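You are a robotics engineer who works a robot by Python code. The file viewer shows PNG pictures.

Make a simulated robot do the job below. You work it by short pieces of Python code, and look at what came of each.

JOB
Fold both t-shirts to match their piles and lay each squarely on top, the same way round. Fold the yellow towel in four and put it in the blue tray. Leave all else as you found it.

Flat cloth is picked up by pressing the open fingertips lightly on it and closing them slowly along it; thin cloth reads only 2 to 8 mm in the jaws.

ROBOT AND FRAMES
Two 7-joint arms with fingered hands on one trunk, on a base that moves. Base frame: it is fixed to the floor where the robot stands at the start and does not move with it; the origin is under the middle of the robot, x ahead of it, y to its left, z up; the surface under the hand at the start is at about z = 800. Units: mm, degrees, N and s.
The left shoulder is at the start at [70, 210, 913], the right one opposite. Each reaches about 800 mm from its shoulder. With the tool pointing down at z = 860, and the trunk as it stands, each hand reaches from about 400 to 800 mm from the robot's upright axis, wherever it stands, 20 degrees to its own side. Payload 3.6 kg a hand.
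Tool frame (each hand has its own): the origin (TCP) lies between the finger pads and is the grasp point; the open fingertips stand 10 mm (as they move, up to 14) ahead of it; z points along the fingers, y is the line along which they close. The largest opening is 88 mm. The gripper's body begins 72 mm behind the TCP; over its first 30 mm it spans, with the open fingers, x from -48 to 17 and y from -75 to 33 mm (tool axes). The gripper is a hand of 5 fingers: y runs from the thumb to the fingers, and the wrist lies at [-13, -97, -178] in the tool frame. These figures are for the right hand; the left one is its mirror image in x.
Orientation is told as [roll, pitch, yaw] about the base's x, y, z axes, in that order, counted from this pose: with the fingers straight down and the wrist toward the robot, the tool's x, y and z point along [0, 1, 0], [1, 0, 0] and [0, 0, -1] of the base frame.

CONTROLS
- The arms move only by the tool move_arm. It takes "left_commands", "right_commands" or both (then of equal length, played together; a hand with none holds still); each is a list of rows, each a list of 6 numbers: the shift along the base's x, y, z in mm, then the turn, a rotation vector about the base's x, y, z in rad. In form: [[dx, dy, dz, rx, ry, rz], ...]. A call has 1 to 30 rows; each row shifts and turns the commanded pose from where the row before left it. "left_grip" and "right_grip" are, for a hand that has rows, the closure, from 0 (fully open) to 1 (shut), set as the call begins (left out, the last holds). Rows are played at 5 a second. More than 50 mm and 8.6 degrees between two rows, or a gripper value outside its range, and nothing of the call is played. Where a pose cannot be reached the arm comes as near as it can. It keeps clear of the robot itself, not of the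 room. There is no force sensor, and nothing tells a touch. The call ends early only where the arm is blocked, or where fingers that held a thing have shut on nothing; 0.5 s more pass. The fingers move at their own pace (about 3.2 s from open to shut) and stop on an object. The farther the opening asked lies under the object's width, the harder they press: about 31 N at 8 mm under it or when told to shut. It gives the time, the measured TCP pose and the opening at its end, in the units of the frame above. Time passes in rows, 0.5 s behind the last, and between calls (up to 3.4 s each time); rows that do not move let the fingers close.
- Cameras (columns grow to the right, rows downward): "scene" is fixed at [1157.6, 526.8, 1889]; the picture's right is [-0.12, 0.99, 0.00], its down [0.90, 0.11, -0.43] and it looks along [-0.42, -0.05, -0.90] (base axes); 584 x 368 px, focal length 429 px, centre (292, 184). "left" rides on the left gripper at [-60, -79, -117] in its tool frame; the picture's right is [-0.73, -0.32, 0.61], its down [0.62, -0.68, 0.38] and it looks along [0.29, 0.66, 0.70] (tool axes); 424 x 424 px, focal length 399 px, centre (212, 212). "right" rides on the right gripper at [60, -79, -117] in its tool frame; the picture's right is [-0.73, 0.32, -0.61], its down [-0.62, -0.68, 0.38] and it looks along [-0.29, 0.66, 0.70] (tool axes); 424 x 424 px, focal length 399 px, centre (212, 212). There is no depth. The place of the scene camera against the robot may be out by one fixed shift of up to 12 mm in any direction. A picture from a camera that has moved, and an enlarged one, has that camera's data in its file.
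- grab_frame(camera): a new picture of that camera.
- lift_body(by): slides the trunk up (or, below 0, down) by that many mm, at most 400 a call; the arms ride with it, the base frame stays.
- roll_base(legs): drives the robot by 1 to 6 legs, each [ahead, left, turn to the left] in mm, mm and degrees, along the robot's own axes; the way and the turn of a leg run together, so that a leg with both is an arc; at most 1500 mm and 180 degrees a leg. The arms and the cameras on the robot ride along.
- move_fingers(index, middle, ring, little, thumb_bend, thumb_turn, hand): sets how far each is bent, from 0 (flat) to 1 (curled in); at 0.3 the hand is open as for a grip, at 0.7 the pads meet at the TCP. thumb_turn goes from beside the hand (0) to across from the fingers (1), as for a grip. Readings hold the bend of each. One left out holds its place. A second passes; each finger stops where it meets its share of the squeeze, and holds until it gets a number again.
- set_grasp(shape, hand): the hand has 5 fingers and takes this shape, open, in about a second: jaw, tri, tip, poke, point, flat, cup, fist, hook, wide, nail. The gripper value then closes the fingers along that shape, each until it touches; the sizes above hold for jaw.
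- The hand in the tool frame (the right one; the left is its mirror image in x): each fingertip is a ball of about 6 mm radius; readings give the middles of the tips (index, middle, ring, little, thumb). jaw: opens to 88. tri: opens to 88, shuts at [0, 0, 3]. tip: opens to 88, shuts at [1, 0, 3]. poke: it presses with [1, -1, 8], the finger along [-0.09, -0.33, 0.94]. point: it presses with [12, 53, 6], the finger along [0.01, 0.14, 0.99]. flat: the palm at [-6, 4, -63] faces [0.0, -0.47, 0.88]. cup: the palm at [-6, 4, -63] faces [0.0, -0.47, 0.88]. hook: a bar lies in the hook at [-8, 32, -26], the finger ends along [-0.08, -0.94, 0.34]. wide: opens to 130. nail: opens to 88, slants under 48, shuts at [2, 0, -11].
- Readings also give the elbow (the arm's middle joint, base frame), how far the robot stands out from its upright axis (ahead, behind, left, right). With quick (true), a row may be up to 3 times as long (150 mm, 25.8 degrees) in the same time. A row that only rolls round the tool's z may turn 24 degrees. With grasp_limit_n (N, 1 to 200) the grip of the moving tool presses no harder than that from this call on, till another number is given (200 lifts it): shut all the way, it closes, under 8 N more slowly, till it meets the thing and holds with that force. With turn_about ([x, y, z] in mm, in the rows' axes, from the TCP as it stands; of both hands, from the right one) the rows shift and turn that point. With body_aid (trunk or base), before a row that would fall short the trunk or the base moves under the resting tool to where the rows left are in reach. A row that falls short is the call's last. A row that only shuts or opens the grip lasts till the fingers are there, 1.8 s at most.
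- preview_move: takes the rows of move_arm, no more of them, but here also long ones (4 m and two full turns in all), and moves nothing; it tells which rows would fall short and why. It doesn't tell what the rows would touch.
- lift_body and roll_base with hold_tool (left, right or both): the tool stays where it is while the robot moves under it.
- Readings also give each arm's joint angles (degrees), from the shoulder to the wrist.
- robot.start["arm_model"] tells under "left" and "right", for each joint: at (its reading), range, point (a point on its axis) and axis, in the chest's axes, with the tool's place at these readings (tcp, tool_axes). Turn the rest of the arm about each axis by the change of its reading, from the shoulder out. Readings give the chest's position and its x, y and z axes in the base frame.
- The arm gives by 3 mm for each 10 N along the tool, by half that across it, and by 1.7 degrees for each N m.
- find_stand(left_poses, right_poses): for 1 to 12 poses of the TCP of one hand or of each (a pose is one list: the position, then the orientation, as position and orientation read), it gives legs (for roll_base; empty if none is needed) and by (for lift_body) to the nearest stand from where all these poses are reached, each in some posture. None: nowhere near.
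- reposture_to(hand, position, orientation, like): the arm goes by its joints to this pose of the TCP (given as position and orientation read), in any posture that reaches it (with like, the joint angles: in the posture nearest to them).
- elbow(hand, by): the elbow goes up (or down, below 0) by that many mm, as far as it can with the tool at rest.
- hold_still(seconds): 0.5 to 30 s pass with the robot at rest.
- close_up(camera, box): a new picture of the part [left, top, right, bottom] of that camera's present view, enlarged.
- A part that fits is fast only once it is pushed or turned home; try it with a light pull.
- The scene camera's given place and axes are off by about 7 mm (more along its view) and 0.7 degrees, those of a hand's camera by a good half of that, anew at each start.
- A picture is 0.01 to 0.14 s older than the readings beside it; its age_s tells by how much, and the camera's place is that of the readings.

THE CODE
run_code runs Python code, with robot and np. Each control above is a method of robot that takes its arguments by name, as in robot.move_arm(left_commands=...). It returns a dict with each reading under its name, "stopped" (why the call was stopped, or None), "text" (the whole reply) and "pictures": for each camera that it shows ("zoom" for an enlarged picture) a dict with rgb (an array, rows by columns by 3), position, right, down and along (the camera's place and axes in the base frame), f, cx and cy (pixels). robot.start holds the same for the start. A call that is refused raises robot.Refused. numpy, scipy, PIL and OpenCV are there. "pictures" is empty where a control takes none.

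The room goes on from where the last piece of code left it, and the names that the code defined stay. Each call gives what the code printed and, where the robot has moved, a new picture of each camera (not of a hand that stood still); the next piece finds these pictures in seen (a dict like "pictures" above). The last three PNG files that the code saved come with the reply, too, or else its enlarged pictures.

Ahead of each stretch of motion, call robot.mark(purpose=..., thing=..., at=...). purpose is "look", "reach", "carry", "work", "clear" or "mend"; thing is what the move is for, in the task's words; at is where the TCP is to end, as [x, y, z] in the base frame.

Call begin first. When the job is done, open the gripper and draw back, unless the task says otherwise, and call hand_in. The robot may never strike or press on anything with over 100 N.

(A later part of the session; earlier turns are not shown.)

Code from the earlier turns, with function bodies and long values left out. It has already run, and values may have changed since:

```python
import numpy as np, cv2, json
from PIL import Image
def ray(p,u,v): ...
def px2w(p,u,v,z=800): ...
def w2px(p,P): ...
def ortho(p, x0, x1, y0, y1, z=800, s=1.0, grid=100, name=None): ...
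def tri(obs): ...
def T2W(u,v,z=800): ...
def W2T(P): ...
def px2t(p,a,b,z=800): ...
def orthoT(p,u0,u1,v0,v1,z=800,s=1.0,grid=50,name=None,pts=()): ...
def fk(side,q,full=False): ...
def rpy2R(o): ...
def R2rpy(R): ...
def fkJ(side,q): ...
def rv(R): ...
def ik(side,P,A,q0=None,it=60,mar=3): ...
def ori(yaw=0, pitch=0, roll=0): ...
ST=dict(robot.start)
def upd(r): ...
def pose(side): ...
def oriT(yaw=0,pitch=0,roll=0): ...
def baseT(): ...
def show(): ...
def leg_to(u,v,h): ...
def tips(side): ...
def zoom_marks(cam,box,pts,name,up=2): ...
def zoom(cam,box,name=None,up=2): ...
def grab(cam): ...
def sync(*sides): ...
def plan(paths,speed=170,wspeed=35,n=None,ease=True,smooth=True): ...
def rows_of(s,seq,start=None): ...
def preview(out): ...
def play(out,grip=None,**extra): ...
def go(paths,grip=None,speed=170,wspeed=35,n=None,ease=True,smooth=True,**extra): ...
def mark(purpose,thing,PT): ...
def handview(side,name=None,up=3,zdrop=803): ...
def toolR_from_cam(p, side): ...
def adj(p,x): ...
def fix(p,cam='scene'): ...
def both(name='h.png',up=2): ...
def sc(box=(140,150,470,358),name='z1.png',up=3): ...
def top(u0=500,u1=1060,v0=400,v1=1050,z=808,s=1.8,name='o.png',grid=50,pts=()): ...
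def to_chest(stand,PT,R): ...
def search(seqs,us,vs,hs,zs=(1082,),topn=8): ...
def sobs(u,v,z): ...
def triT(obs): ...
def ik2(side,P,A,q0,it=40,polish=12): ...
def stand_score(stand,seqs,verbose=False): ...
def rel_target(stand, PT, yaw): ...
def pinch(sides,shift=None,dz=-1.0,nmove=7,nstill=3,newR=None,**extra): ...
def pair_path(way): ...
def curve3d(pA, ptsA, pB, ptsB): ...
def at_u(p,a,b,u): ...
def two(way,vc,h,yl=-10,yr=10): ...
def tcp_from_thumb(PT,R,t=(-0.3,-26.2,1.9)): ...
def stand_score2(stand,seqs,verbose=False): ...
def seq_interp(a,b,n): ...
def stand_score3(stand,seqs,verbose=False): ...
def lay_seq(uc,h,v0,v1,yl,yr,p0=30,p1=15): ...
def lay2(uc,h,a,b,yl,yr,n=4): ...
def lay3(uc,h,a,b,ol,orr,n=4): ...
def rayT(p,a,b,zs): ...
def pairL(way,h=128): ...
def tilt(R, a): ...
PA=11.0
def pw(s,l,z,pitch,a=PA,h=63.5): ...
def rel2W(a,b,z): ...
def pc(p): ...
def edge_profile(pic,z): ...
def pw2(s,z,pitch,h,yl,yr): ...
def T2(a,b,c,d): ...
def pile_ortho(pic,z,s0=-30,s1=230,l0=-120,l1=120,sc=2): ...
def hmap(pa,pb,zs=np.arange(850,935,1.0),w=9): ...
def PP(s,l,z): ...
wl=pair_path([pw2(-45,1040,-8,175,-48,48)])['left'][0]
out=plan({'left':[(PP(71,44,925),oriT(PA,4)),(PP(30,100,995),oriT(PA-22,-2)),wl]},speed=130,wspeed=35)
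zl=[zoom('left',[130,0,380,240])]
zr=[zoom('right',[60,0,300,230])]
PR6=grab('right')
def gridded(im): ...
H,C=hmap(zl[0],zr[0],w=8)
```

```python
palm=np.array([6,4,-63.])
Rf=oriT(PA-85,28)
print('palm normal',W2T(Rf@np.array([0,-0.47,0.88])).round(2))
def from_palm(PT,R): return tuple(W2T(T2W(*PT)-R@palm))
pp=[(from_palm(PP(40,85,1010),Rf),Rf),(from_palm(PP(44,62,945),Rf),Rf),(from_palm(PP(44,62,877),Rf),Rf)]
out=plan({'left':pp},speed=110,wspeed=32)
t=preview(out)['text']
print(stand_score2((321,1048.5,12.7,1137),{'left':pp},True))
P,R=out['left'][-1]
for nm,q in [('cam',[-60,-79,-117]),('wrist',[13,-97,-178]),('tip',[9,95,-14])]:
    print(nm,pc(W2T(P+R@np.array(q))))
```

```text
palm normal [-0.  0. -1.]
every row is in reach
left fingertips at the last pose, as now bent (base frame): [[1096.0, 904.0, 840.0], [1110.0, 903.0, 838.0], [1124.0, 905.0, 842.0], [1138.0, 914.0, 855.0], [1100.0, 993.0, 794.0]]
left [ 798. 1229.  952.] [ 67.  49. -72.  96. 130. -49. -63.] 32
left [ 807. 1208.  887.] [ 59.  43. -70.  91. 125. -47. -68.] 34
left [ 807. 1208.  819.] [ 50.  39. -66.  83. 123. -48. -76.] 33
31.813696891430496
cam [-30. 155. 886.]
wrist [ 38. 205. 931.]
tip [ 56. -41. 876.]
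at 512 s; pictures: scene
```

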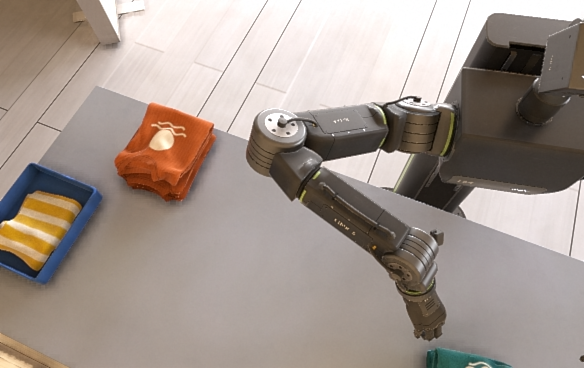

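```python
mark('work','green t-shirt: pat it flat on its pile',from_palm(PP(44,62,940),Rf))
r=upd(robot.set_grasp(shape='flat',hand='left'))
print(ST['left_shape'],[pc(t).tolist() for t in W2T(tips('left'))])
out=plan({'left':[pp[0],(from_palm(PP(44,62,940),Rf),Rf)]},speed=120,wspeed=32)
if 'every row is in reach' in preview(out)['text']:
    r=play(out)
print([pc(t).tolist() for t in W2T(tips('left'))])
both('h.png')
```

```text
flat [[2.0, 109.0, 1046.0], [19.0, 118.0, 1039.0], [30.0, 133.0, 1045.0], [33.0, 158.0, 1057.0], [-41.0, 112.0, 1070.0]]
every row is in reach
left fingertips at the last pose, as now bent (base frame): [[1093.0, 888.0, 935.0], [1111.0, 880.0, 932.0], [1129.0, 887.0, 934.0], [1147.0, 909.0, 935.0], [1061.0, 928.0, 936.0]]
err {'left': array([ 0. ,  1.2, -1. ])} open [0.0]
[[36.0, -25.0, 936.0], [56.0, -32.0, 938.0], [76.0, -24.0, 937.0], [91.0, -2.0, 938.0], [8.0, 10.0, 939.0]]
at 517 s; pictures: scene, left, h.png
```

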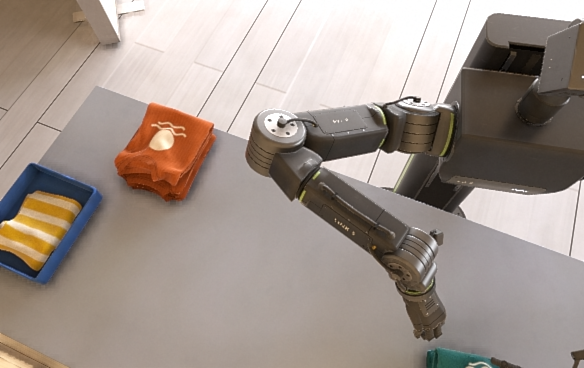

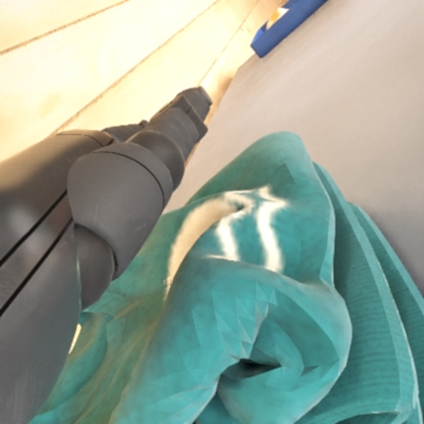

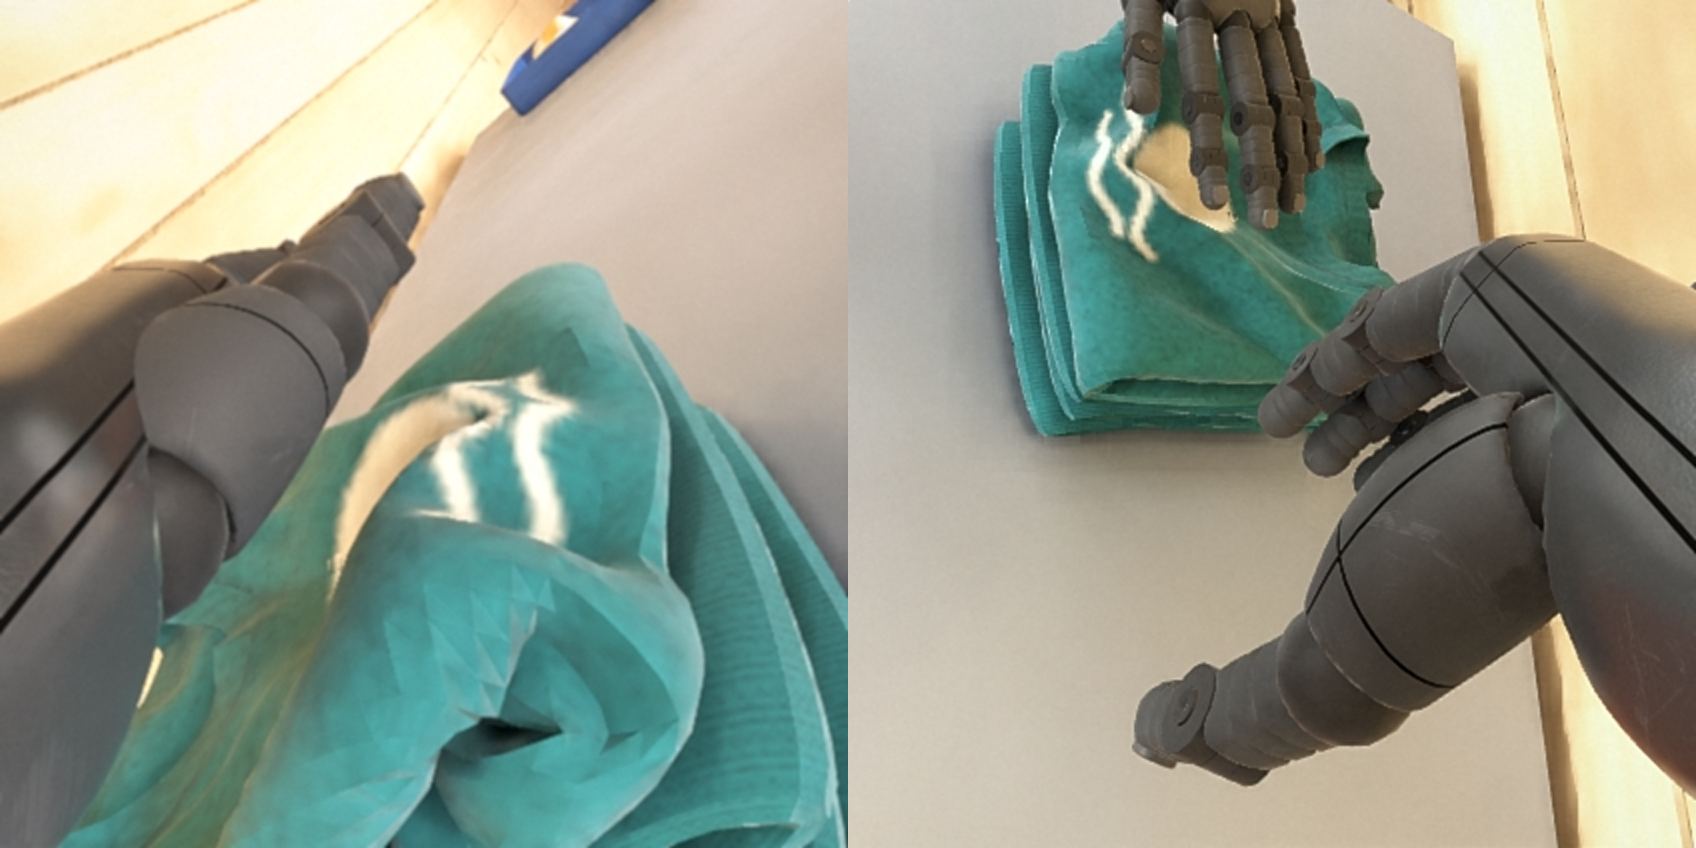

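```python
mark('work','green t-shirt: pat it flat on its pile',from_palm(PP(38,56,883),Rf))
r=go({'left':[(from_palm(PP(39,56,918),Rf),Rf),(from_palm(PP(38,56,883),Rf),Rf)]},speed=45)
print([pc(t).tolist() for t in W2T(tips('left'))])
both('h.png')
```

```text
err {'left': array([-0.2,  1.4, -0.1])} open [0.0]
[[30.0, -31.0, 879.0], [50.0, -40.0, 882.0], [68.0, -31.0, 883.0], [84.0, -8.0, 882.0], [2.0, 5.0, 882.0]]
at 519 s; pictures: scene, left, h.png
```

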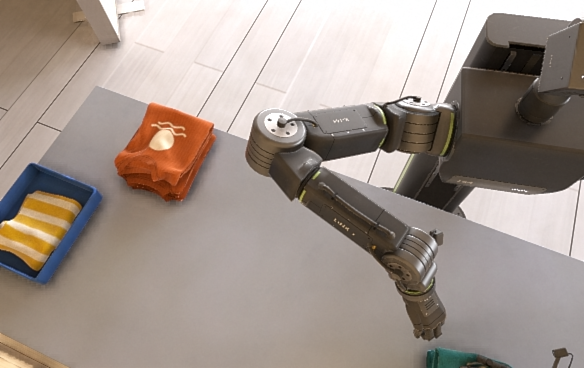

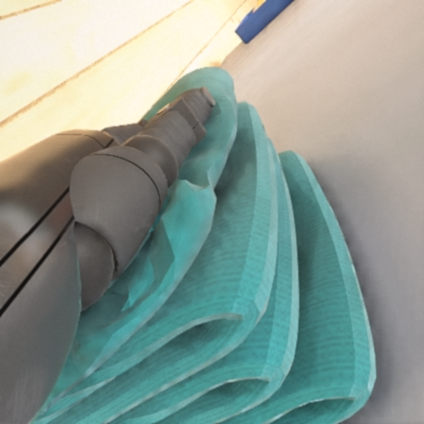

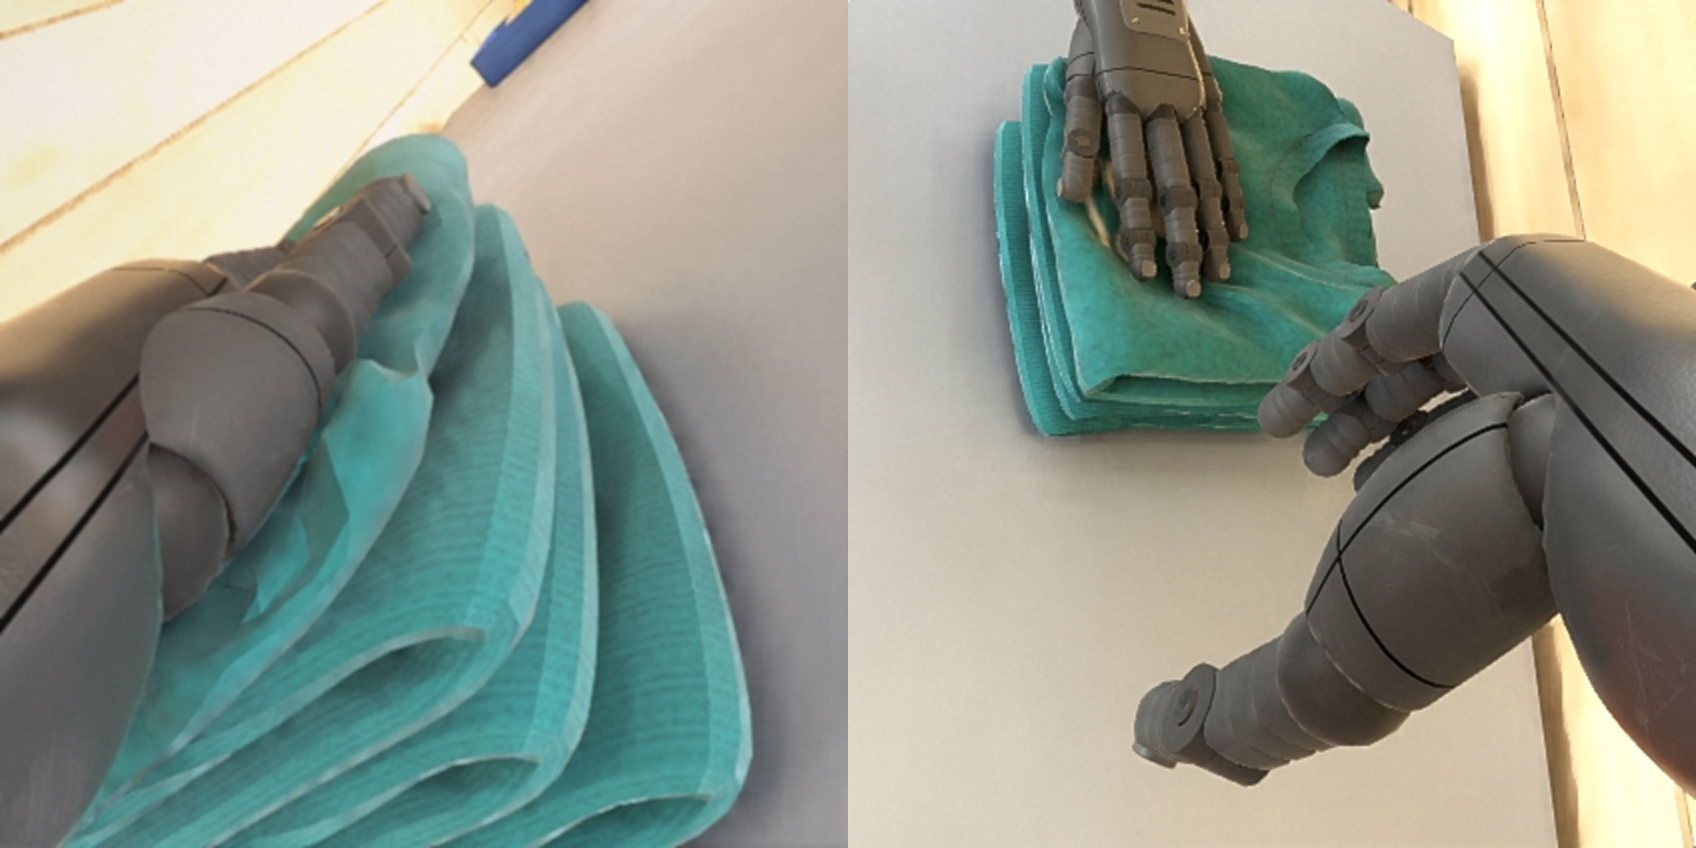

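```python
A0=grab('right')
mark('work','green t-shirt: smooth it toward the neck',from_palm(PP(56,56,882),Rf))
r=go({'left':[(from_palm(PP(56,56,882),Rf),Rf)]},speed=22)
both('h.png')
A1=grab('right')
Image.fromarray(np.hstack([gridded(pile_ortho(A0,878,sc=3)),gridded(pile_ortho(A1,878,sc=3))])).save('o.png')
```

```text
err {'left': array([-0.4,  0.6,  0.3])} open [0.0]
at 524 s; pictures: scene, left, h.png, o.png
```

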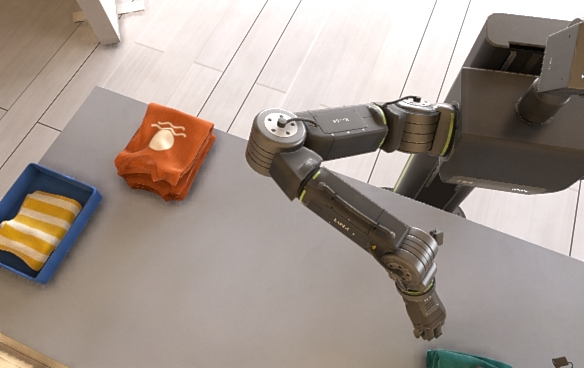

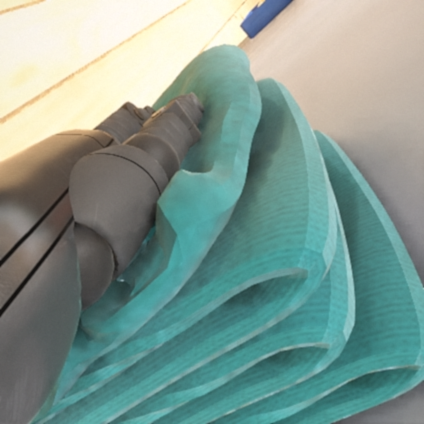

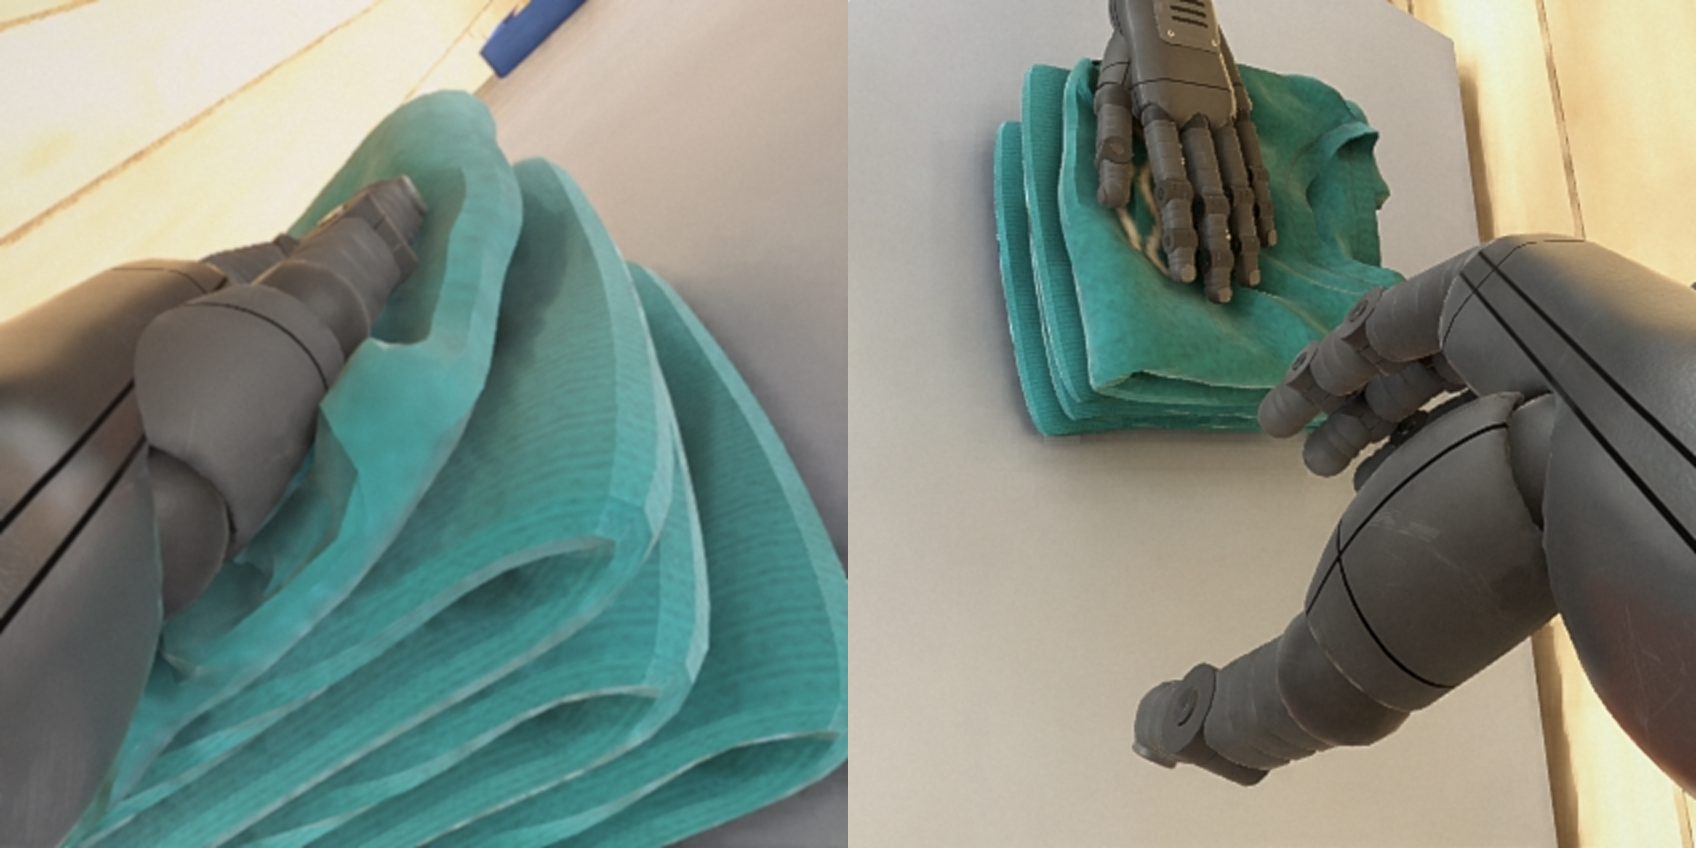

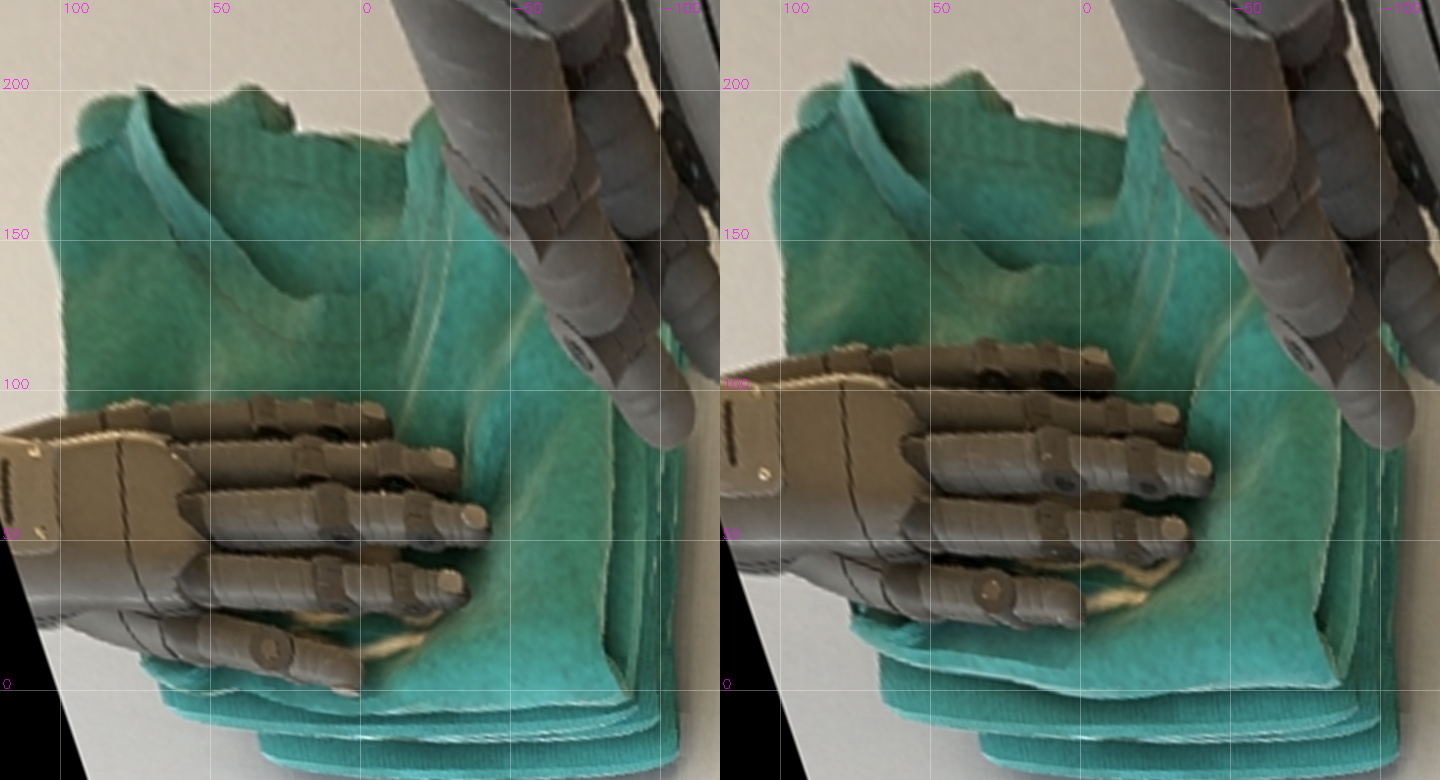

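```python
mark('clear','green t-shirt: lift the palm off',from_palm(PP(50,70,950),Rf))
r=go({'left':[(from_palm(PP(55,57,915),Rf),Rf),(from_palm(PP(45,70,950),Rf),Rf)]},speed=60)
both('h.png')
A2=grab('right')
Image.fromarray(np.hstack([gridded(pile_ortho(PR6,878,sc=3)),gridded(pile_ortho(A2,878,sc=3))])).save('o.png')
```

```text
err {'left': array([ 0.4,  1. , -0.2])} open [0.0]
at 526 s; pictures: scene, left, h.png, o.png
```

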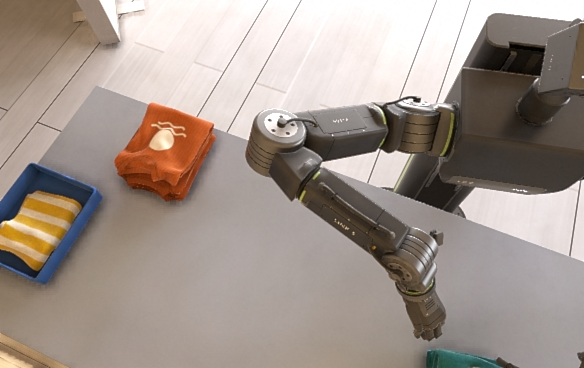

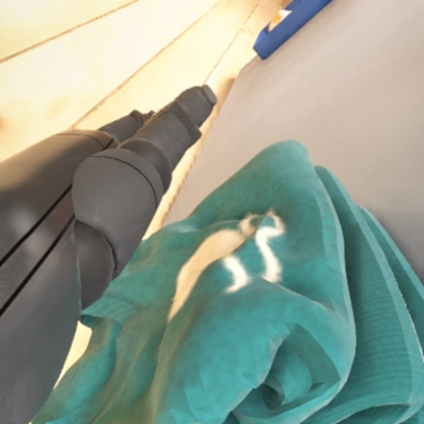

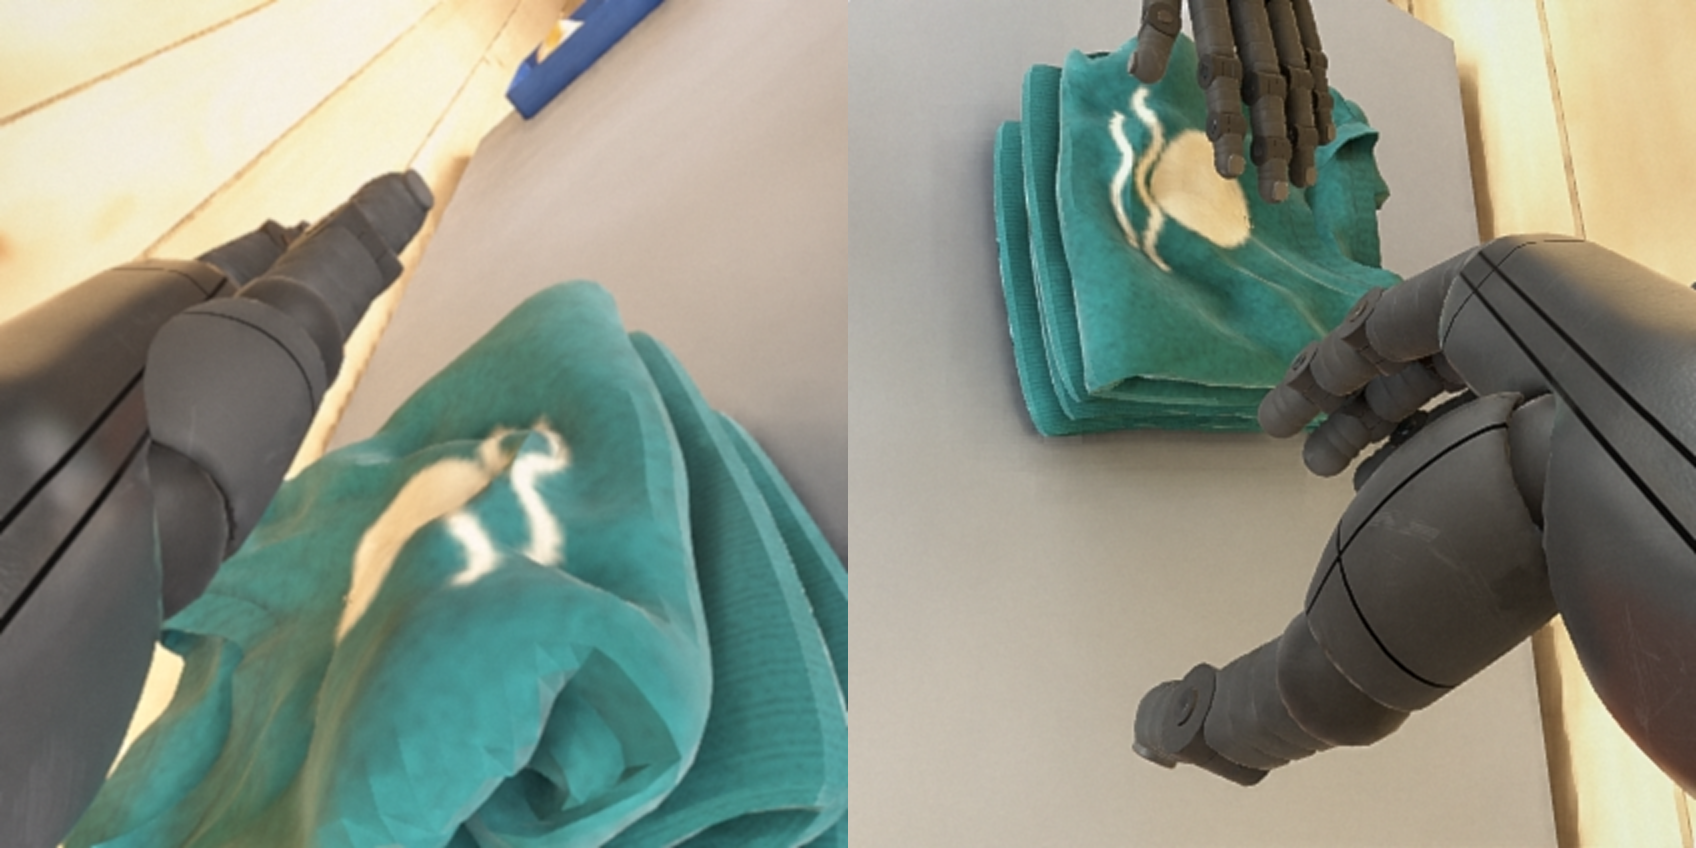

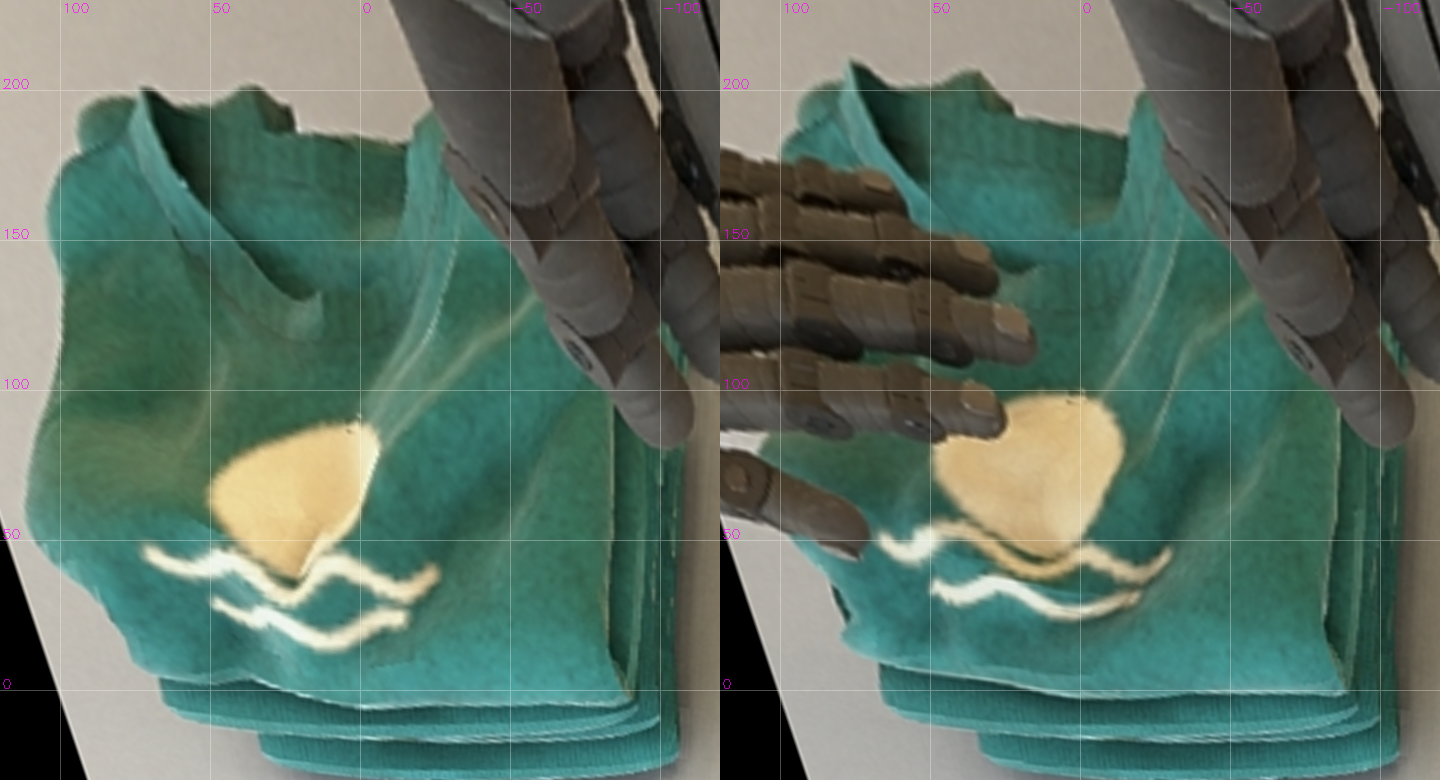

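```python
mark('work','green t-shirt: smooth the neck half',from_palm(PP(148,44,885),Rf))
out=plan({'left':[(from_palm(PP(100,55,945),Rf),Rf),(from_palm(PP(136,44,918),Rf),Rf),(from_palm(PP(138,44,886),Rf),Rf),(from_palm(PP(148,44,885),Rf),Rf)]},speed=60)
if 'every row is in reach' in preview(out)['text']:
    r=play(out)
both('h.png')
A3=grab('right')
Image.fromarray(np.hstack([gridded(pile_ortho(A2,878,sc=3)),gridded(pile_ortho(A3,878,sc=3))])).save('o.png')
```

```text
every row is in reach
left fingertips at the last pose, as now bent (base frame): [[1194.0, 861.0, 883.0], [1213.0, 852.0, 883.0], [1232.0, 860.0, 883.0], [1250.0, 881.0, 883.0], [1169.0, 900.0, 884.0]]
err {'left': array([ 0.7,  0.4, -0.6])} open [0.0]
at 529 s; pictures: scene, left, h.png, o.png
```

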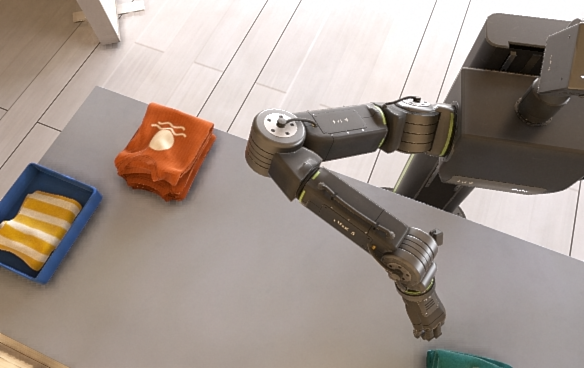

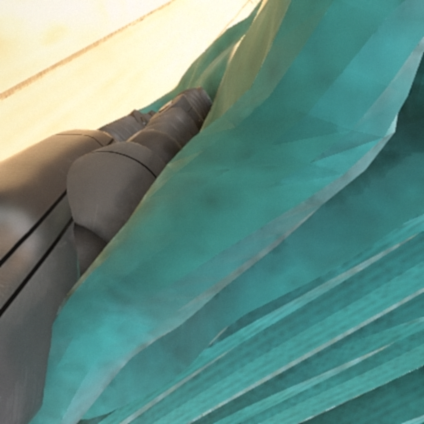

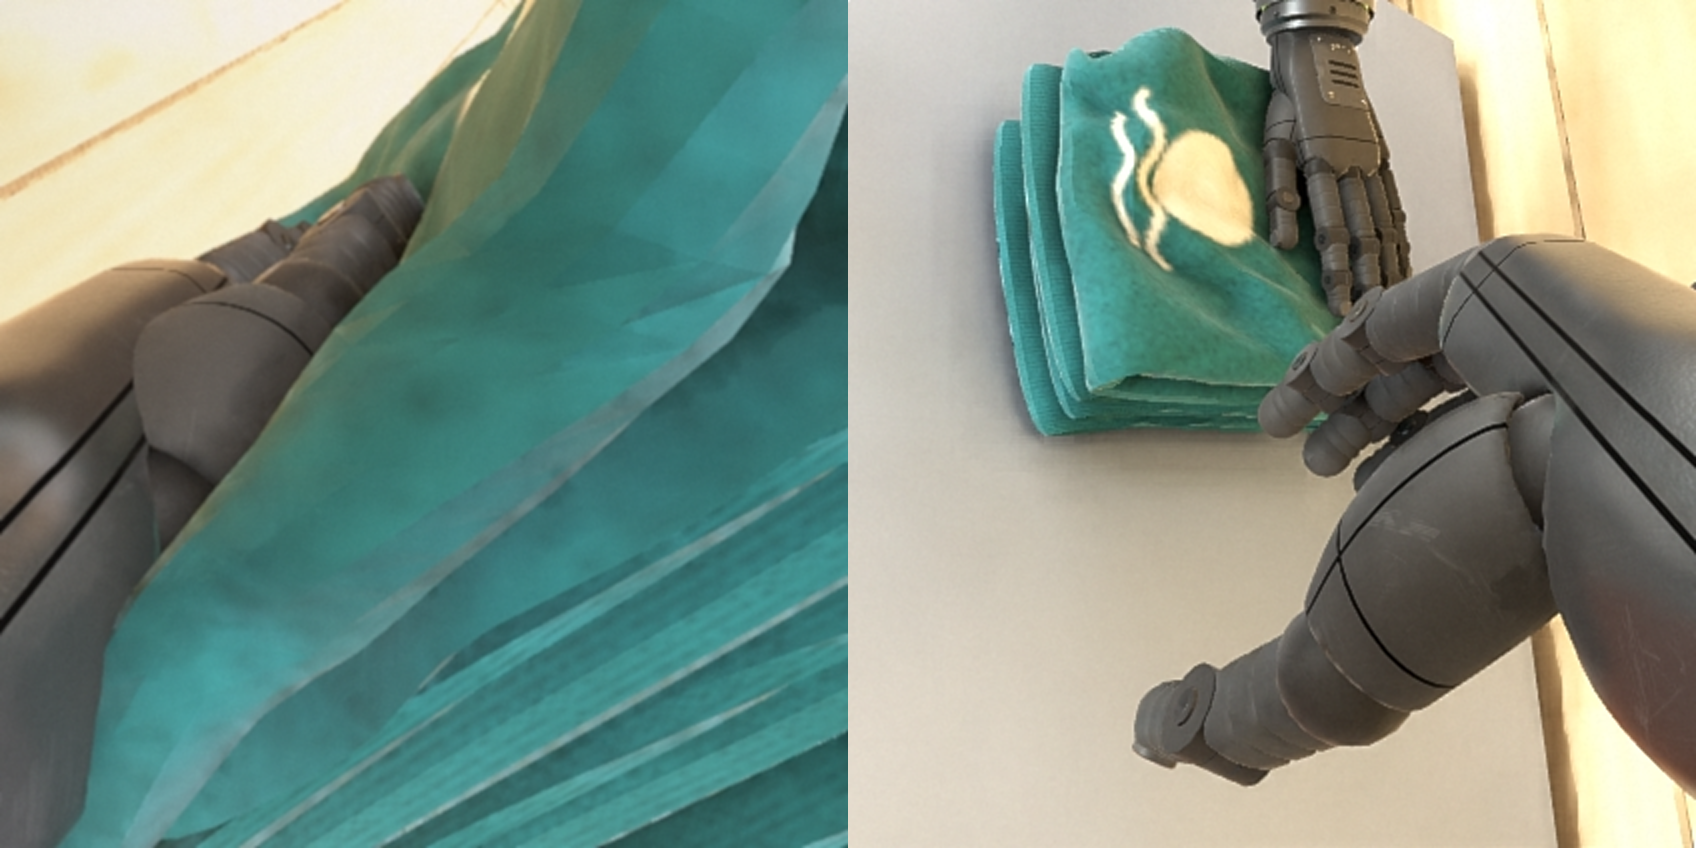

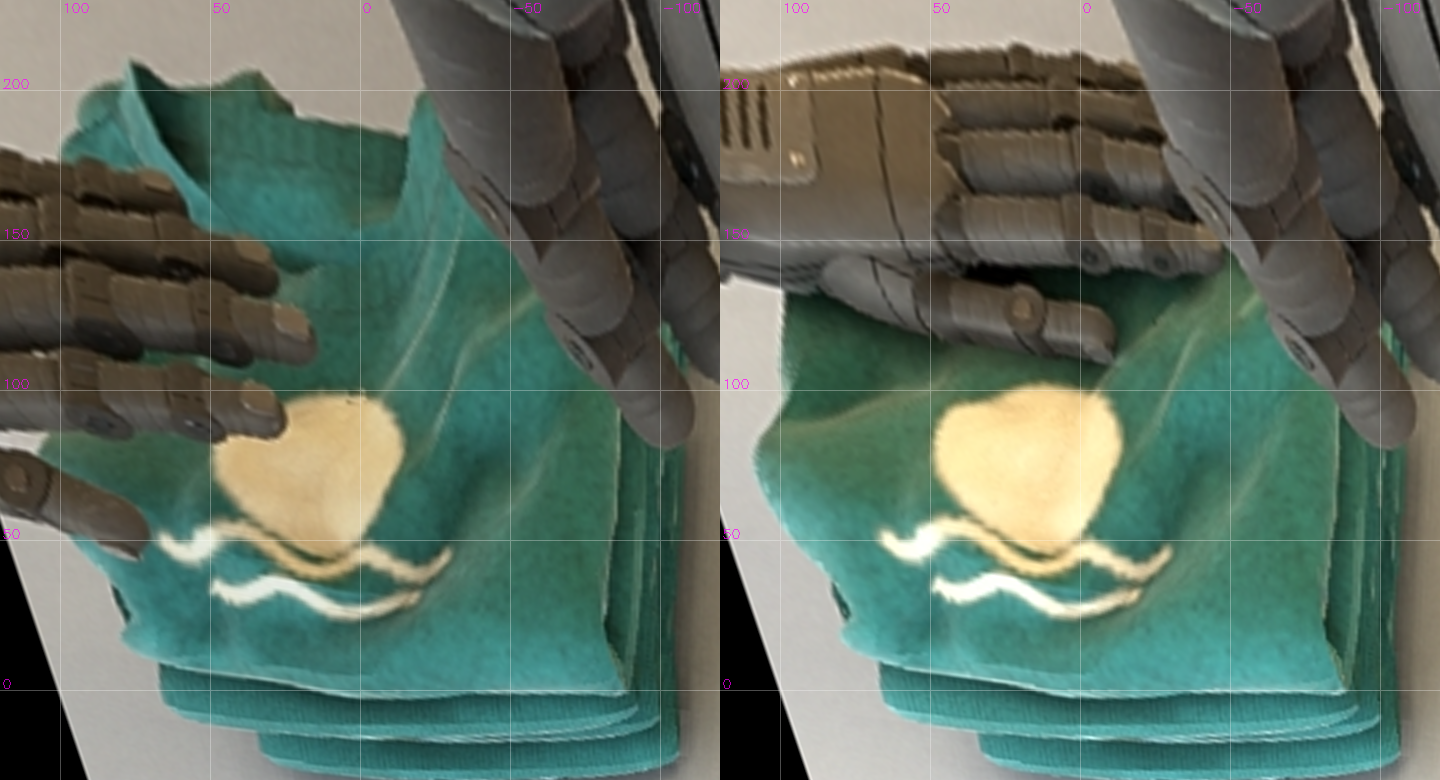

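```python
mark('work','green t-shirt: smooth the neck half',from_palm(PP(160,44,882),Rf))
r=go({'left':[(from_palm(PP(151,44,882),Rf),Rf),(from_palm(PP(160,44,882),Rf),Rf)]},speed=22)
both('h.png')
A4=grab('right')
Image.fromarray(np.hstack([gridded(pile_ortho(A3,878,sc=3)),gridded(pile_ortho(A4,878,sc=3))])).save('o.png')
```

```text
err {'left': array([ 1.7,  0.6, -0.4])} open [0.0]
at 531 s; pictures: scene, left, h.png, o.png
```

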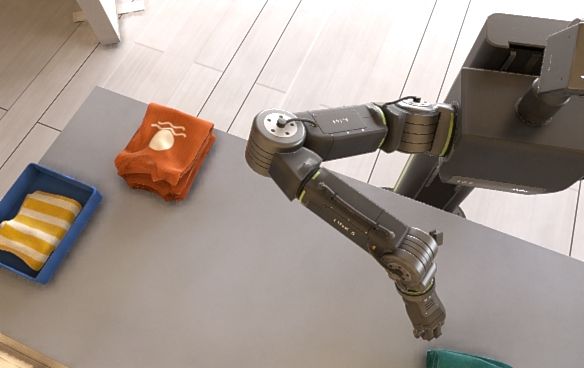

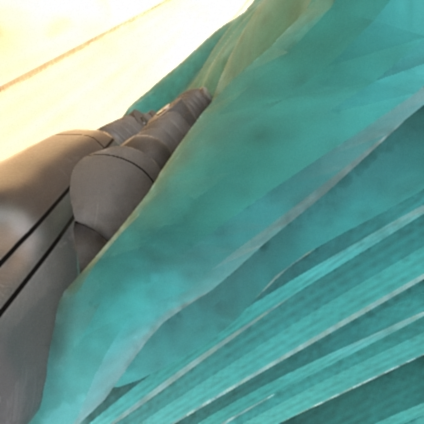

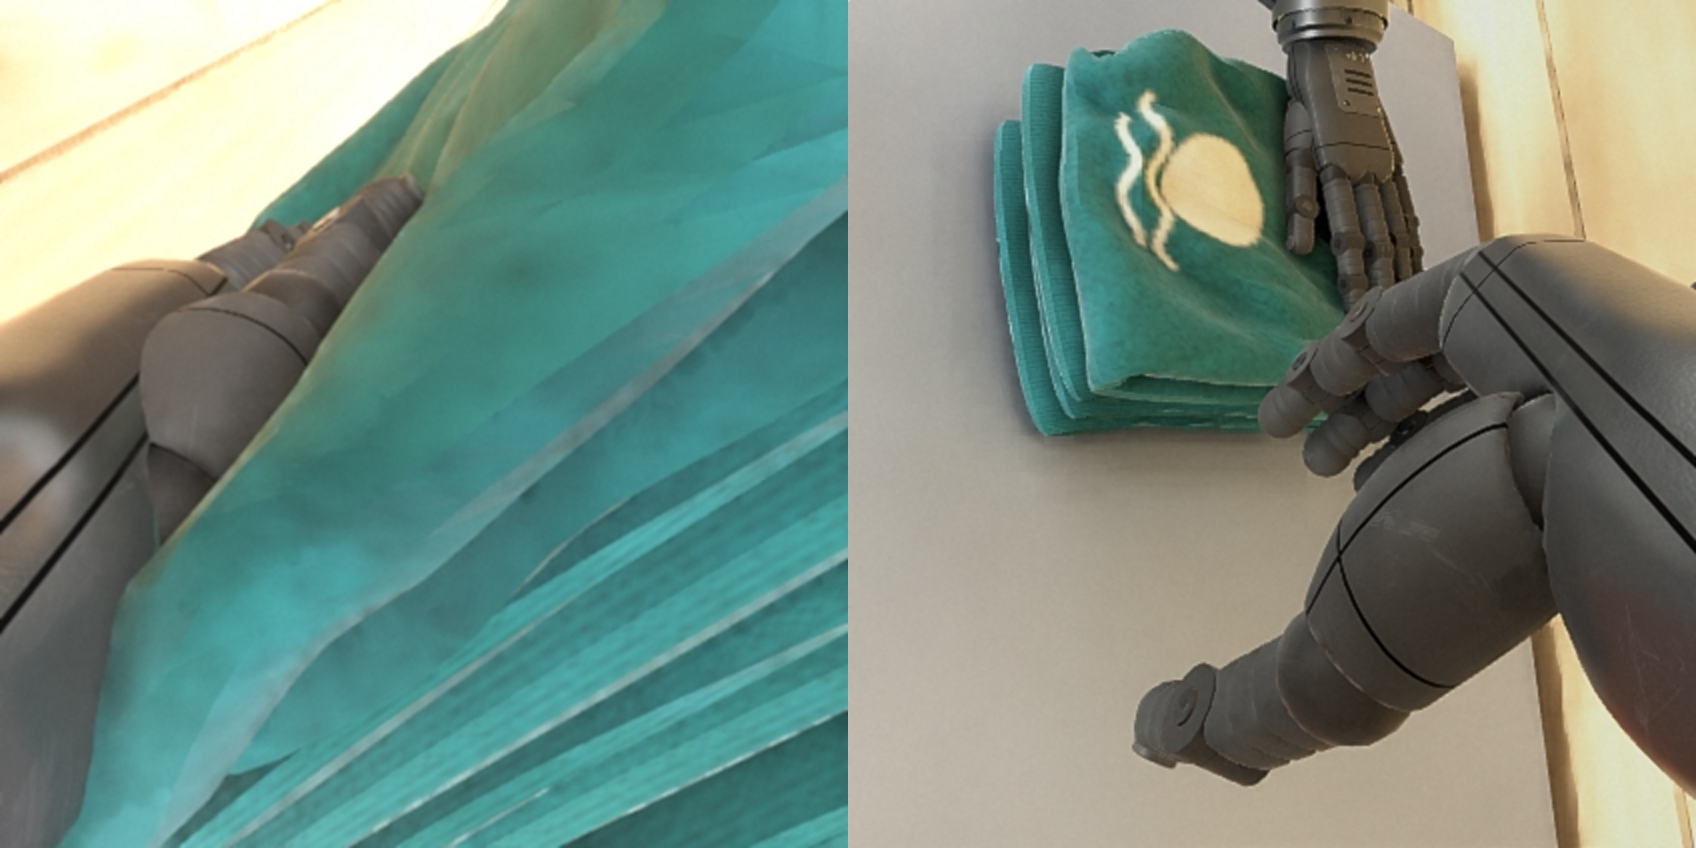

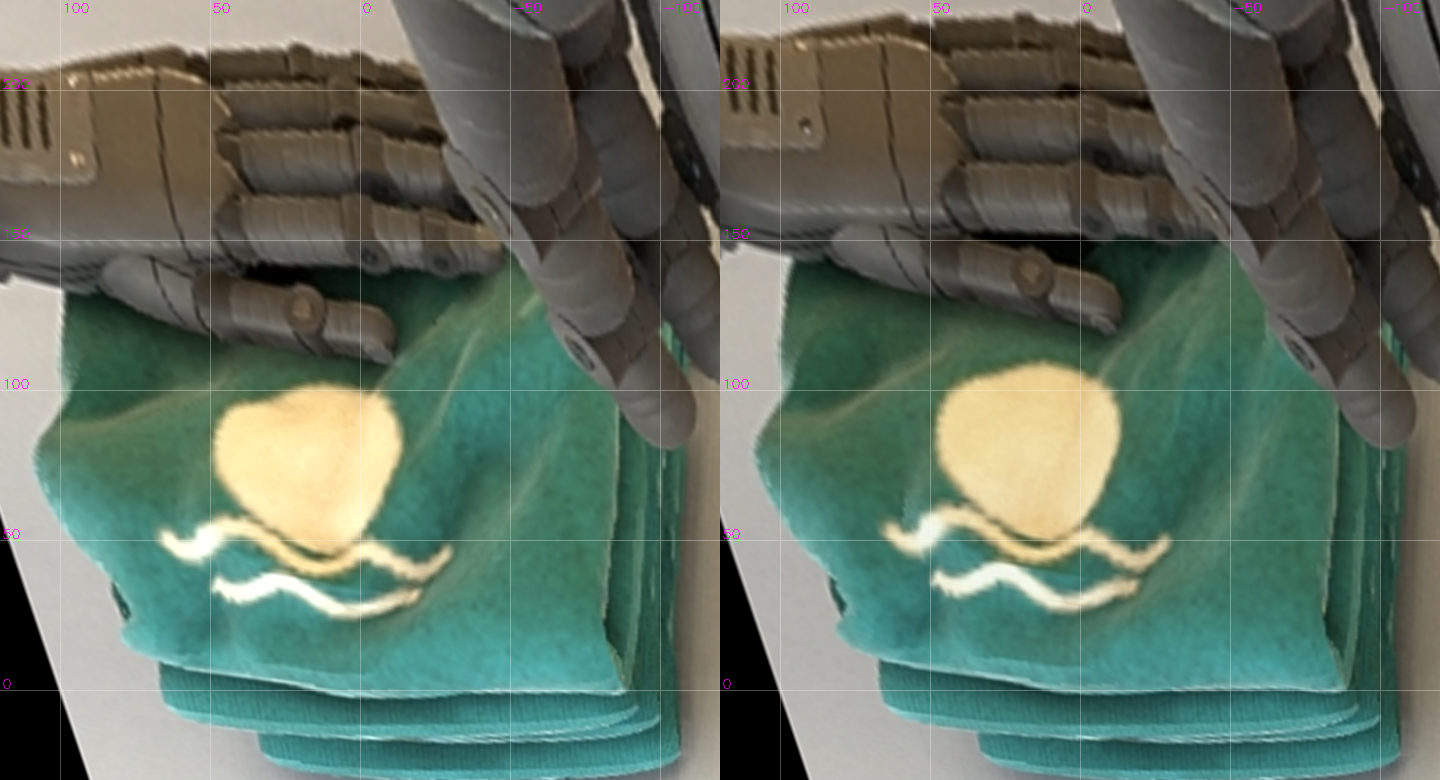

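```python
mark('clear','green t-shirt: lift off and draw back',PP(-45,175,1040))
out=plan({'left':[(from_palm(PP(160,46,935),Rf),Rf),(PP(80,110,975),oriT(PA-68,12)),wl]},speed=140,wspeed=35)
if 'every row is in reach' in preview(out)['text']:
    r=play(out)
both('h.png')
zl=[zoom('left',[110,0,380,240])]; zr=[zoom('right',[60,0,320,230])]
Image.fromarray(np.hstack([gridded(pile_ortho(zl[0],880,sc=3)),gridded(pile_ortho(zr[0],880,sc=3))])).save('o.png')
H,C=hmap(zl[0],zr[0],w=8)
print('   l:',list(range(90,-91,-15)))
for s in range(205,-1,-15):
    print(s,[ (int(H[(230-s)*2,(120-l)*2]) if C[(230-s)*2,(120-l)*2]>0.5 else '---') for l in range(90,-91,-15)])
show()
```

```text
every row is in reach
left fingertips at the last pose, as now bent (base frame): [[1070.0, 1023.0, 1049.0], [1090.0, 1029.0, 1043.0], [1101.0, 1045.0, 1048.0], [1105.0, 1069.0, 1060.0], [1032.0, 1033.0, 1071.0]]
err {'left': array([ 0.7,  1.7, -0.7])} open [0.0]
   l: [90, 75, 60, 45, 30, 15, 0, -15, -30, -45, -60, -75, -90]
205 ['---', '---', '---', '---', '---', 932, 928, 927, '---', '---', 922, 850, '---']
190 ['---', '---', '---', '---', '---', '---', 857, '---', '---', '---', '---', 930, '---']
175 ['---', 902, '---', '---', '---', '---', '---', '---', '---', '---', '---', '---', 934]
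160 ['---', '---', '---', '---', '---', '---', '---', 914, '---', '---', '---', '---', 898]
145 ['---', '---', 912, '---', '---', '---', '---', '---', 868, '---', '---', '---', '---']
130 [883, 882, '---', '---', '---', '---', '---', '---', '---', '---', '---', 863, '---']
115 ['---', '---', 855, 860, '---', '---', 873, '---', 887, '---', '---', '---', '---']
100 [888, 882, 892, '---', 886, 887, 878, '---', 890, 890, 918, '---', '---']
85 [888, 886, 889, 891, 889, 888, 883, 887, '---', '---', 888, 889, '---']
70 [928, '---', 920, 912, 893, '---', 883, 889, 870, 885, '---', '---', '---']
55 ['---', '---', '---', 895, 895, 855, 887, 889, 902, '---', '---', '---', 879]
40 [901, 856, 894, 893, 857, '---', 888, 882, 924, '---', '---', 924, 880]
25 ['---', '---', '---', '---', 889, 878, '---', '---', '---', '---', '---', 926, 882]
10 ['---', 906, 850, 850, 850, 850, 891, '---', '---', '---', '---', '---', '---']
left T [ 697.2 1329.9 1039.3] rpyT [ -0.1   7.7 -36.8] open 0.0 q [116, 67, -101, 124, 102, -66, 8]
right T [ 763.7  985.9 1039.4] rpyT [-0.1  8.  59. ] open 60.0 q [129, 60, -115, 127, 102, -59, 18]
base [ 320.9 1048.5   12.7] chest z 1135.6 t 534.1
at 534 s; pictures: scene, left, h.png, o.png
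```

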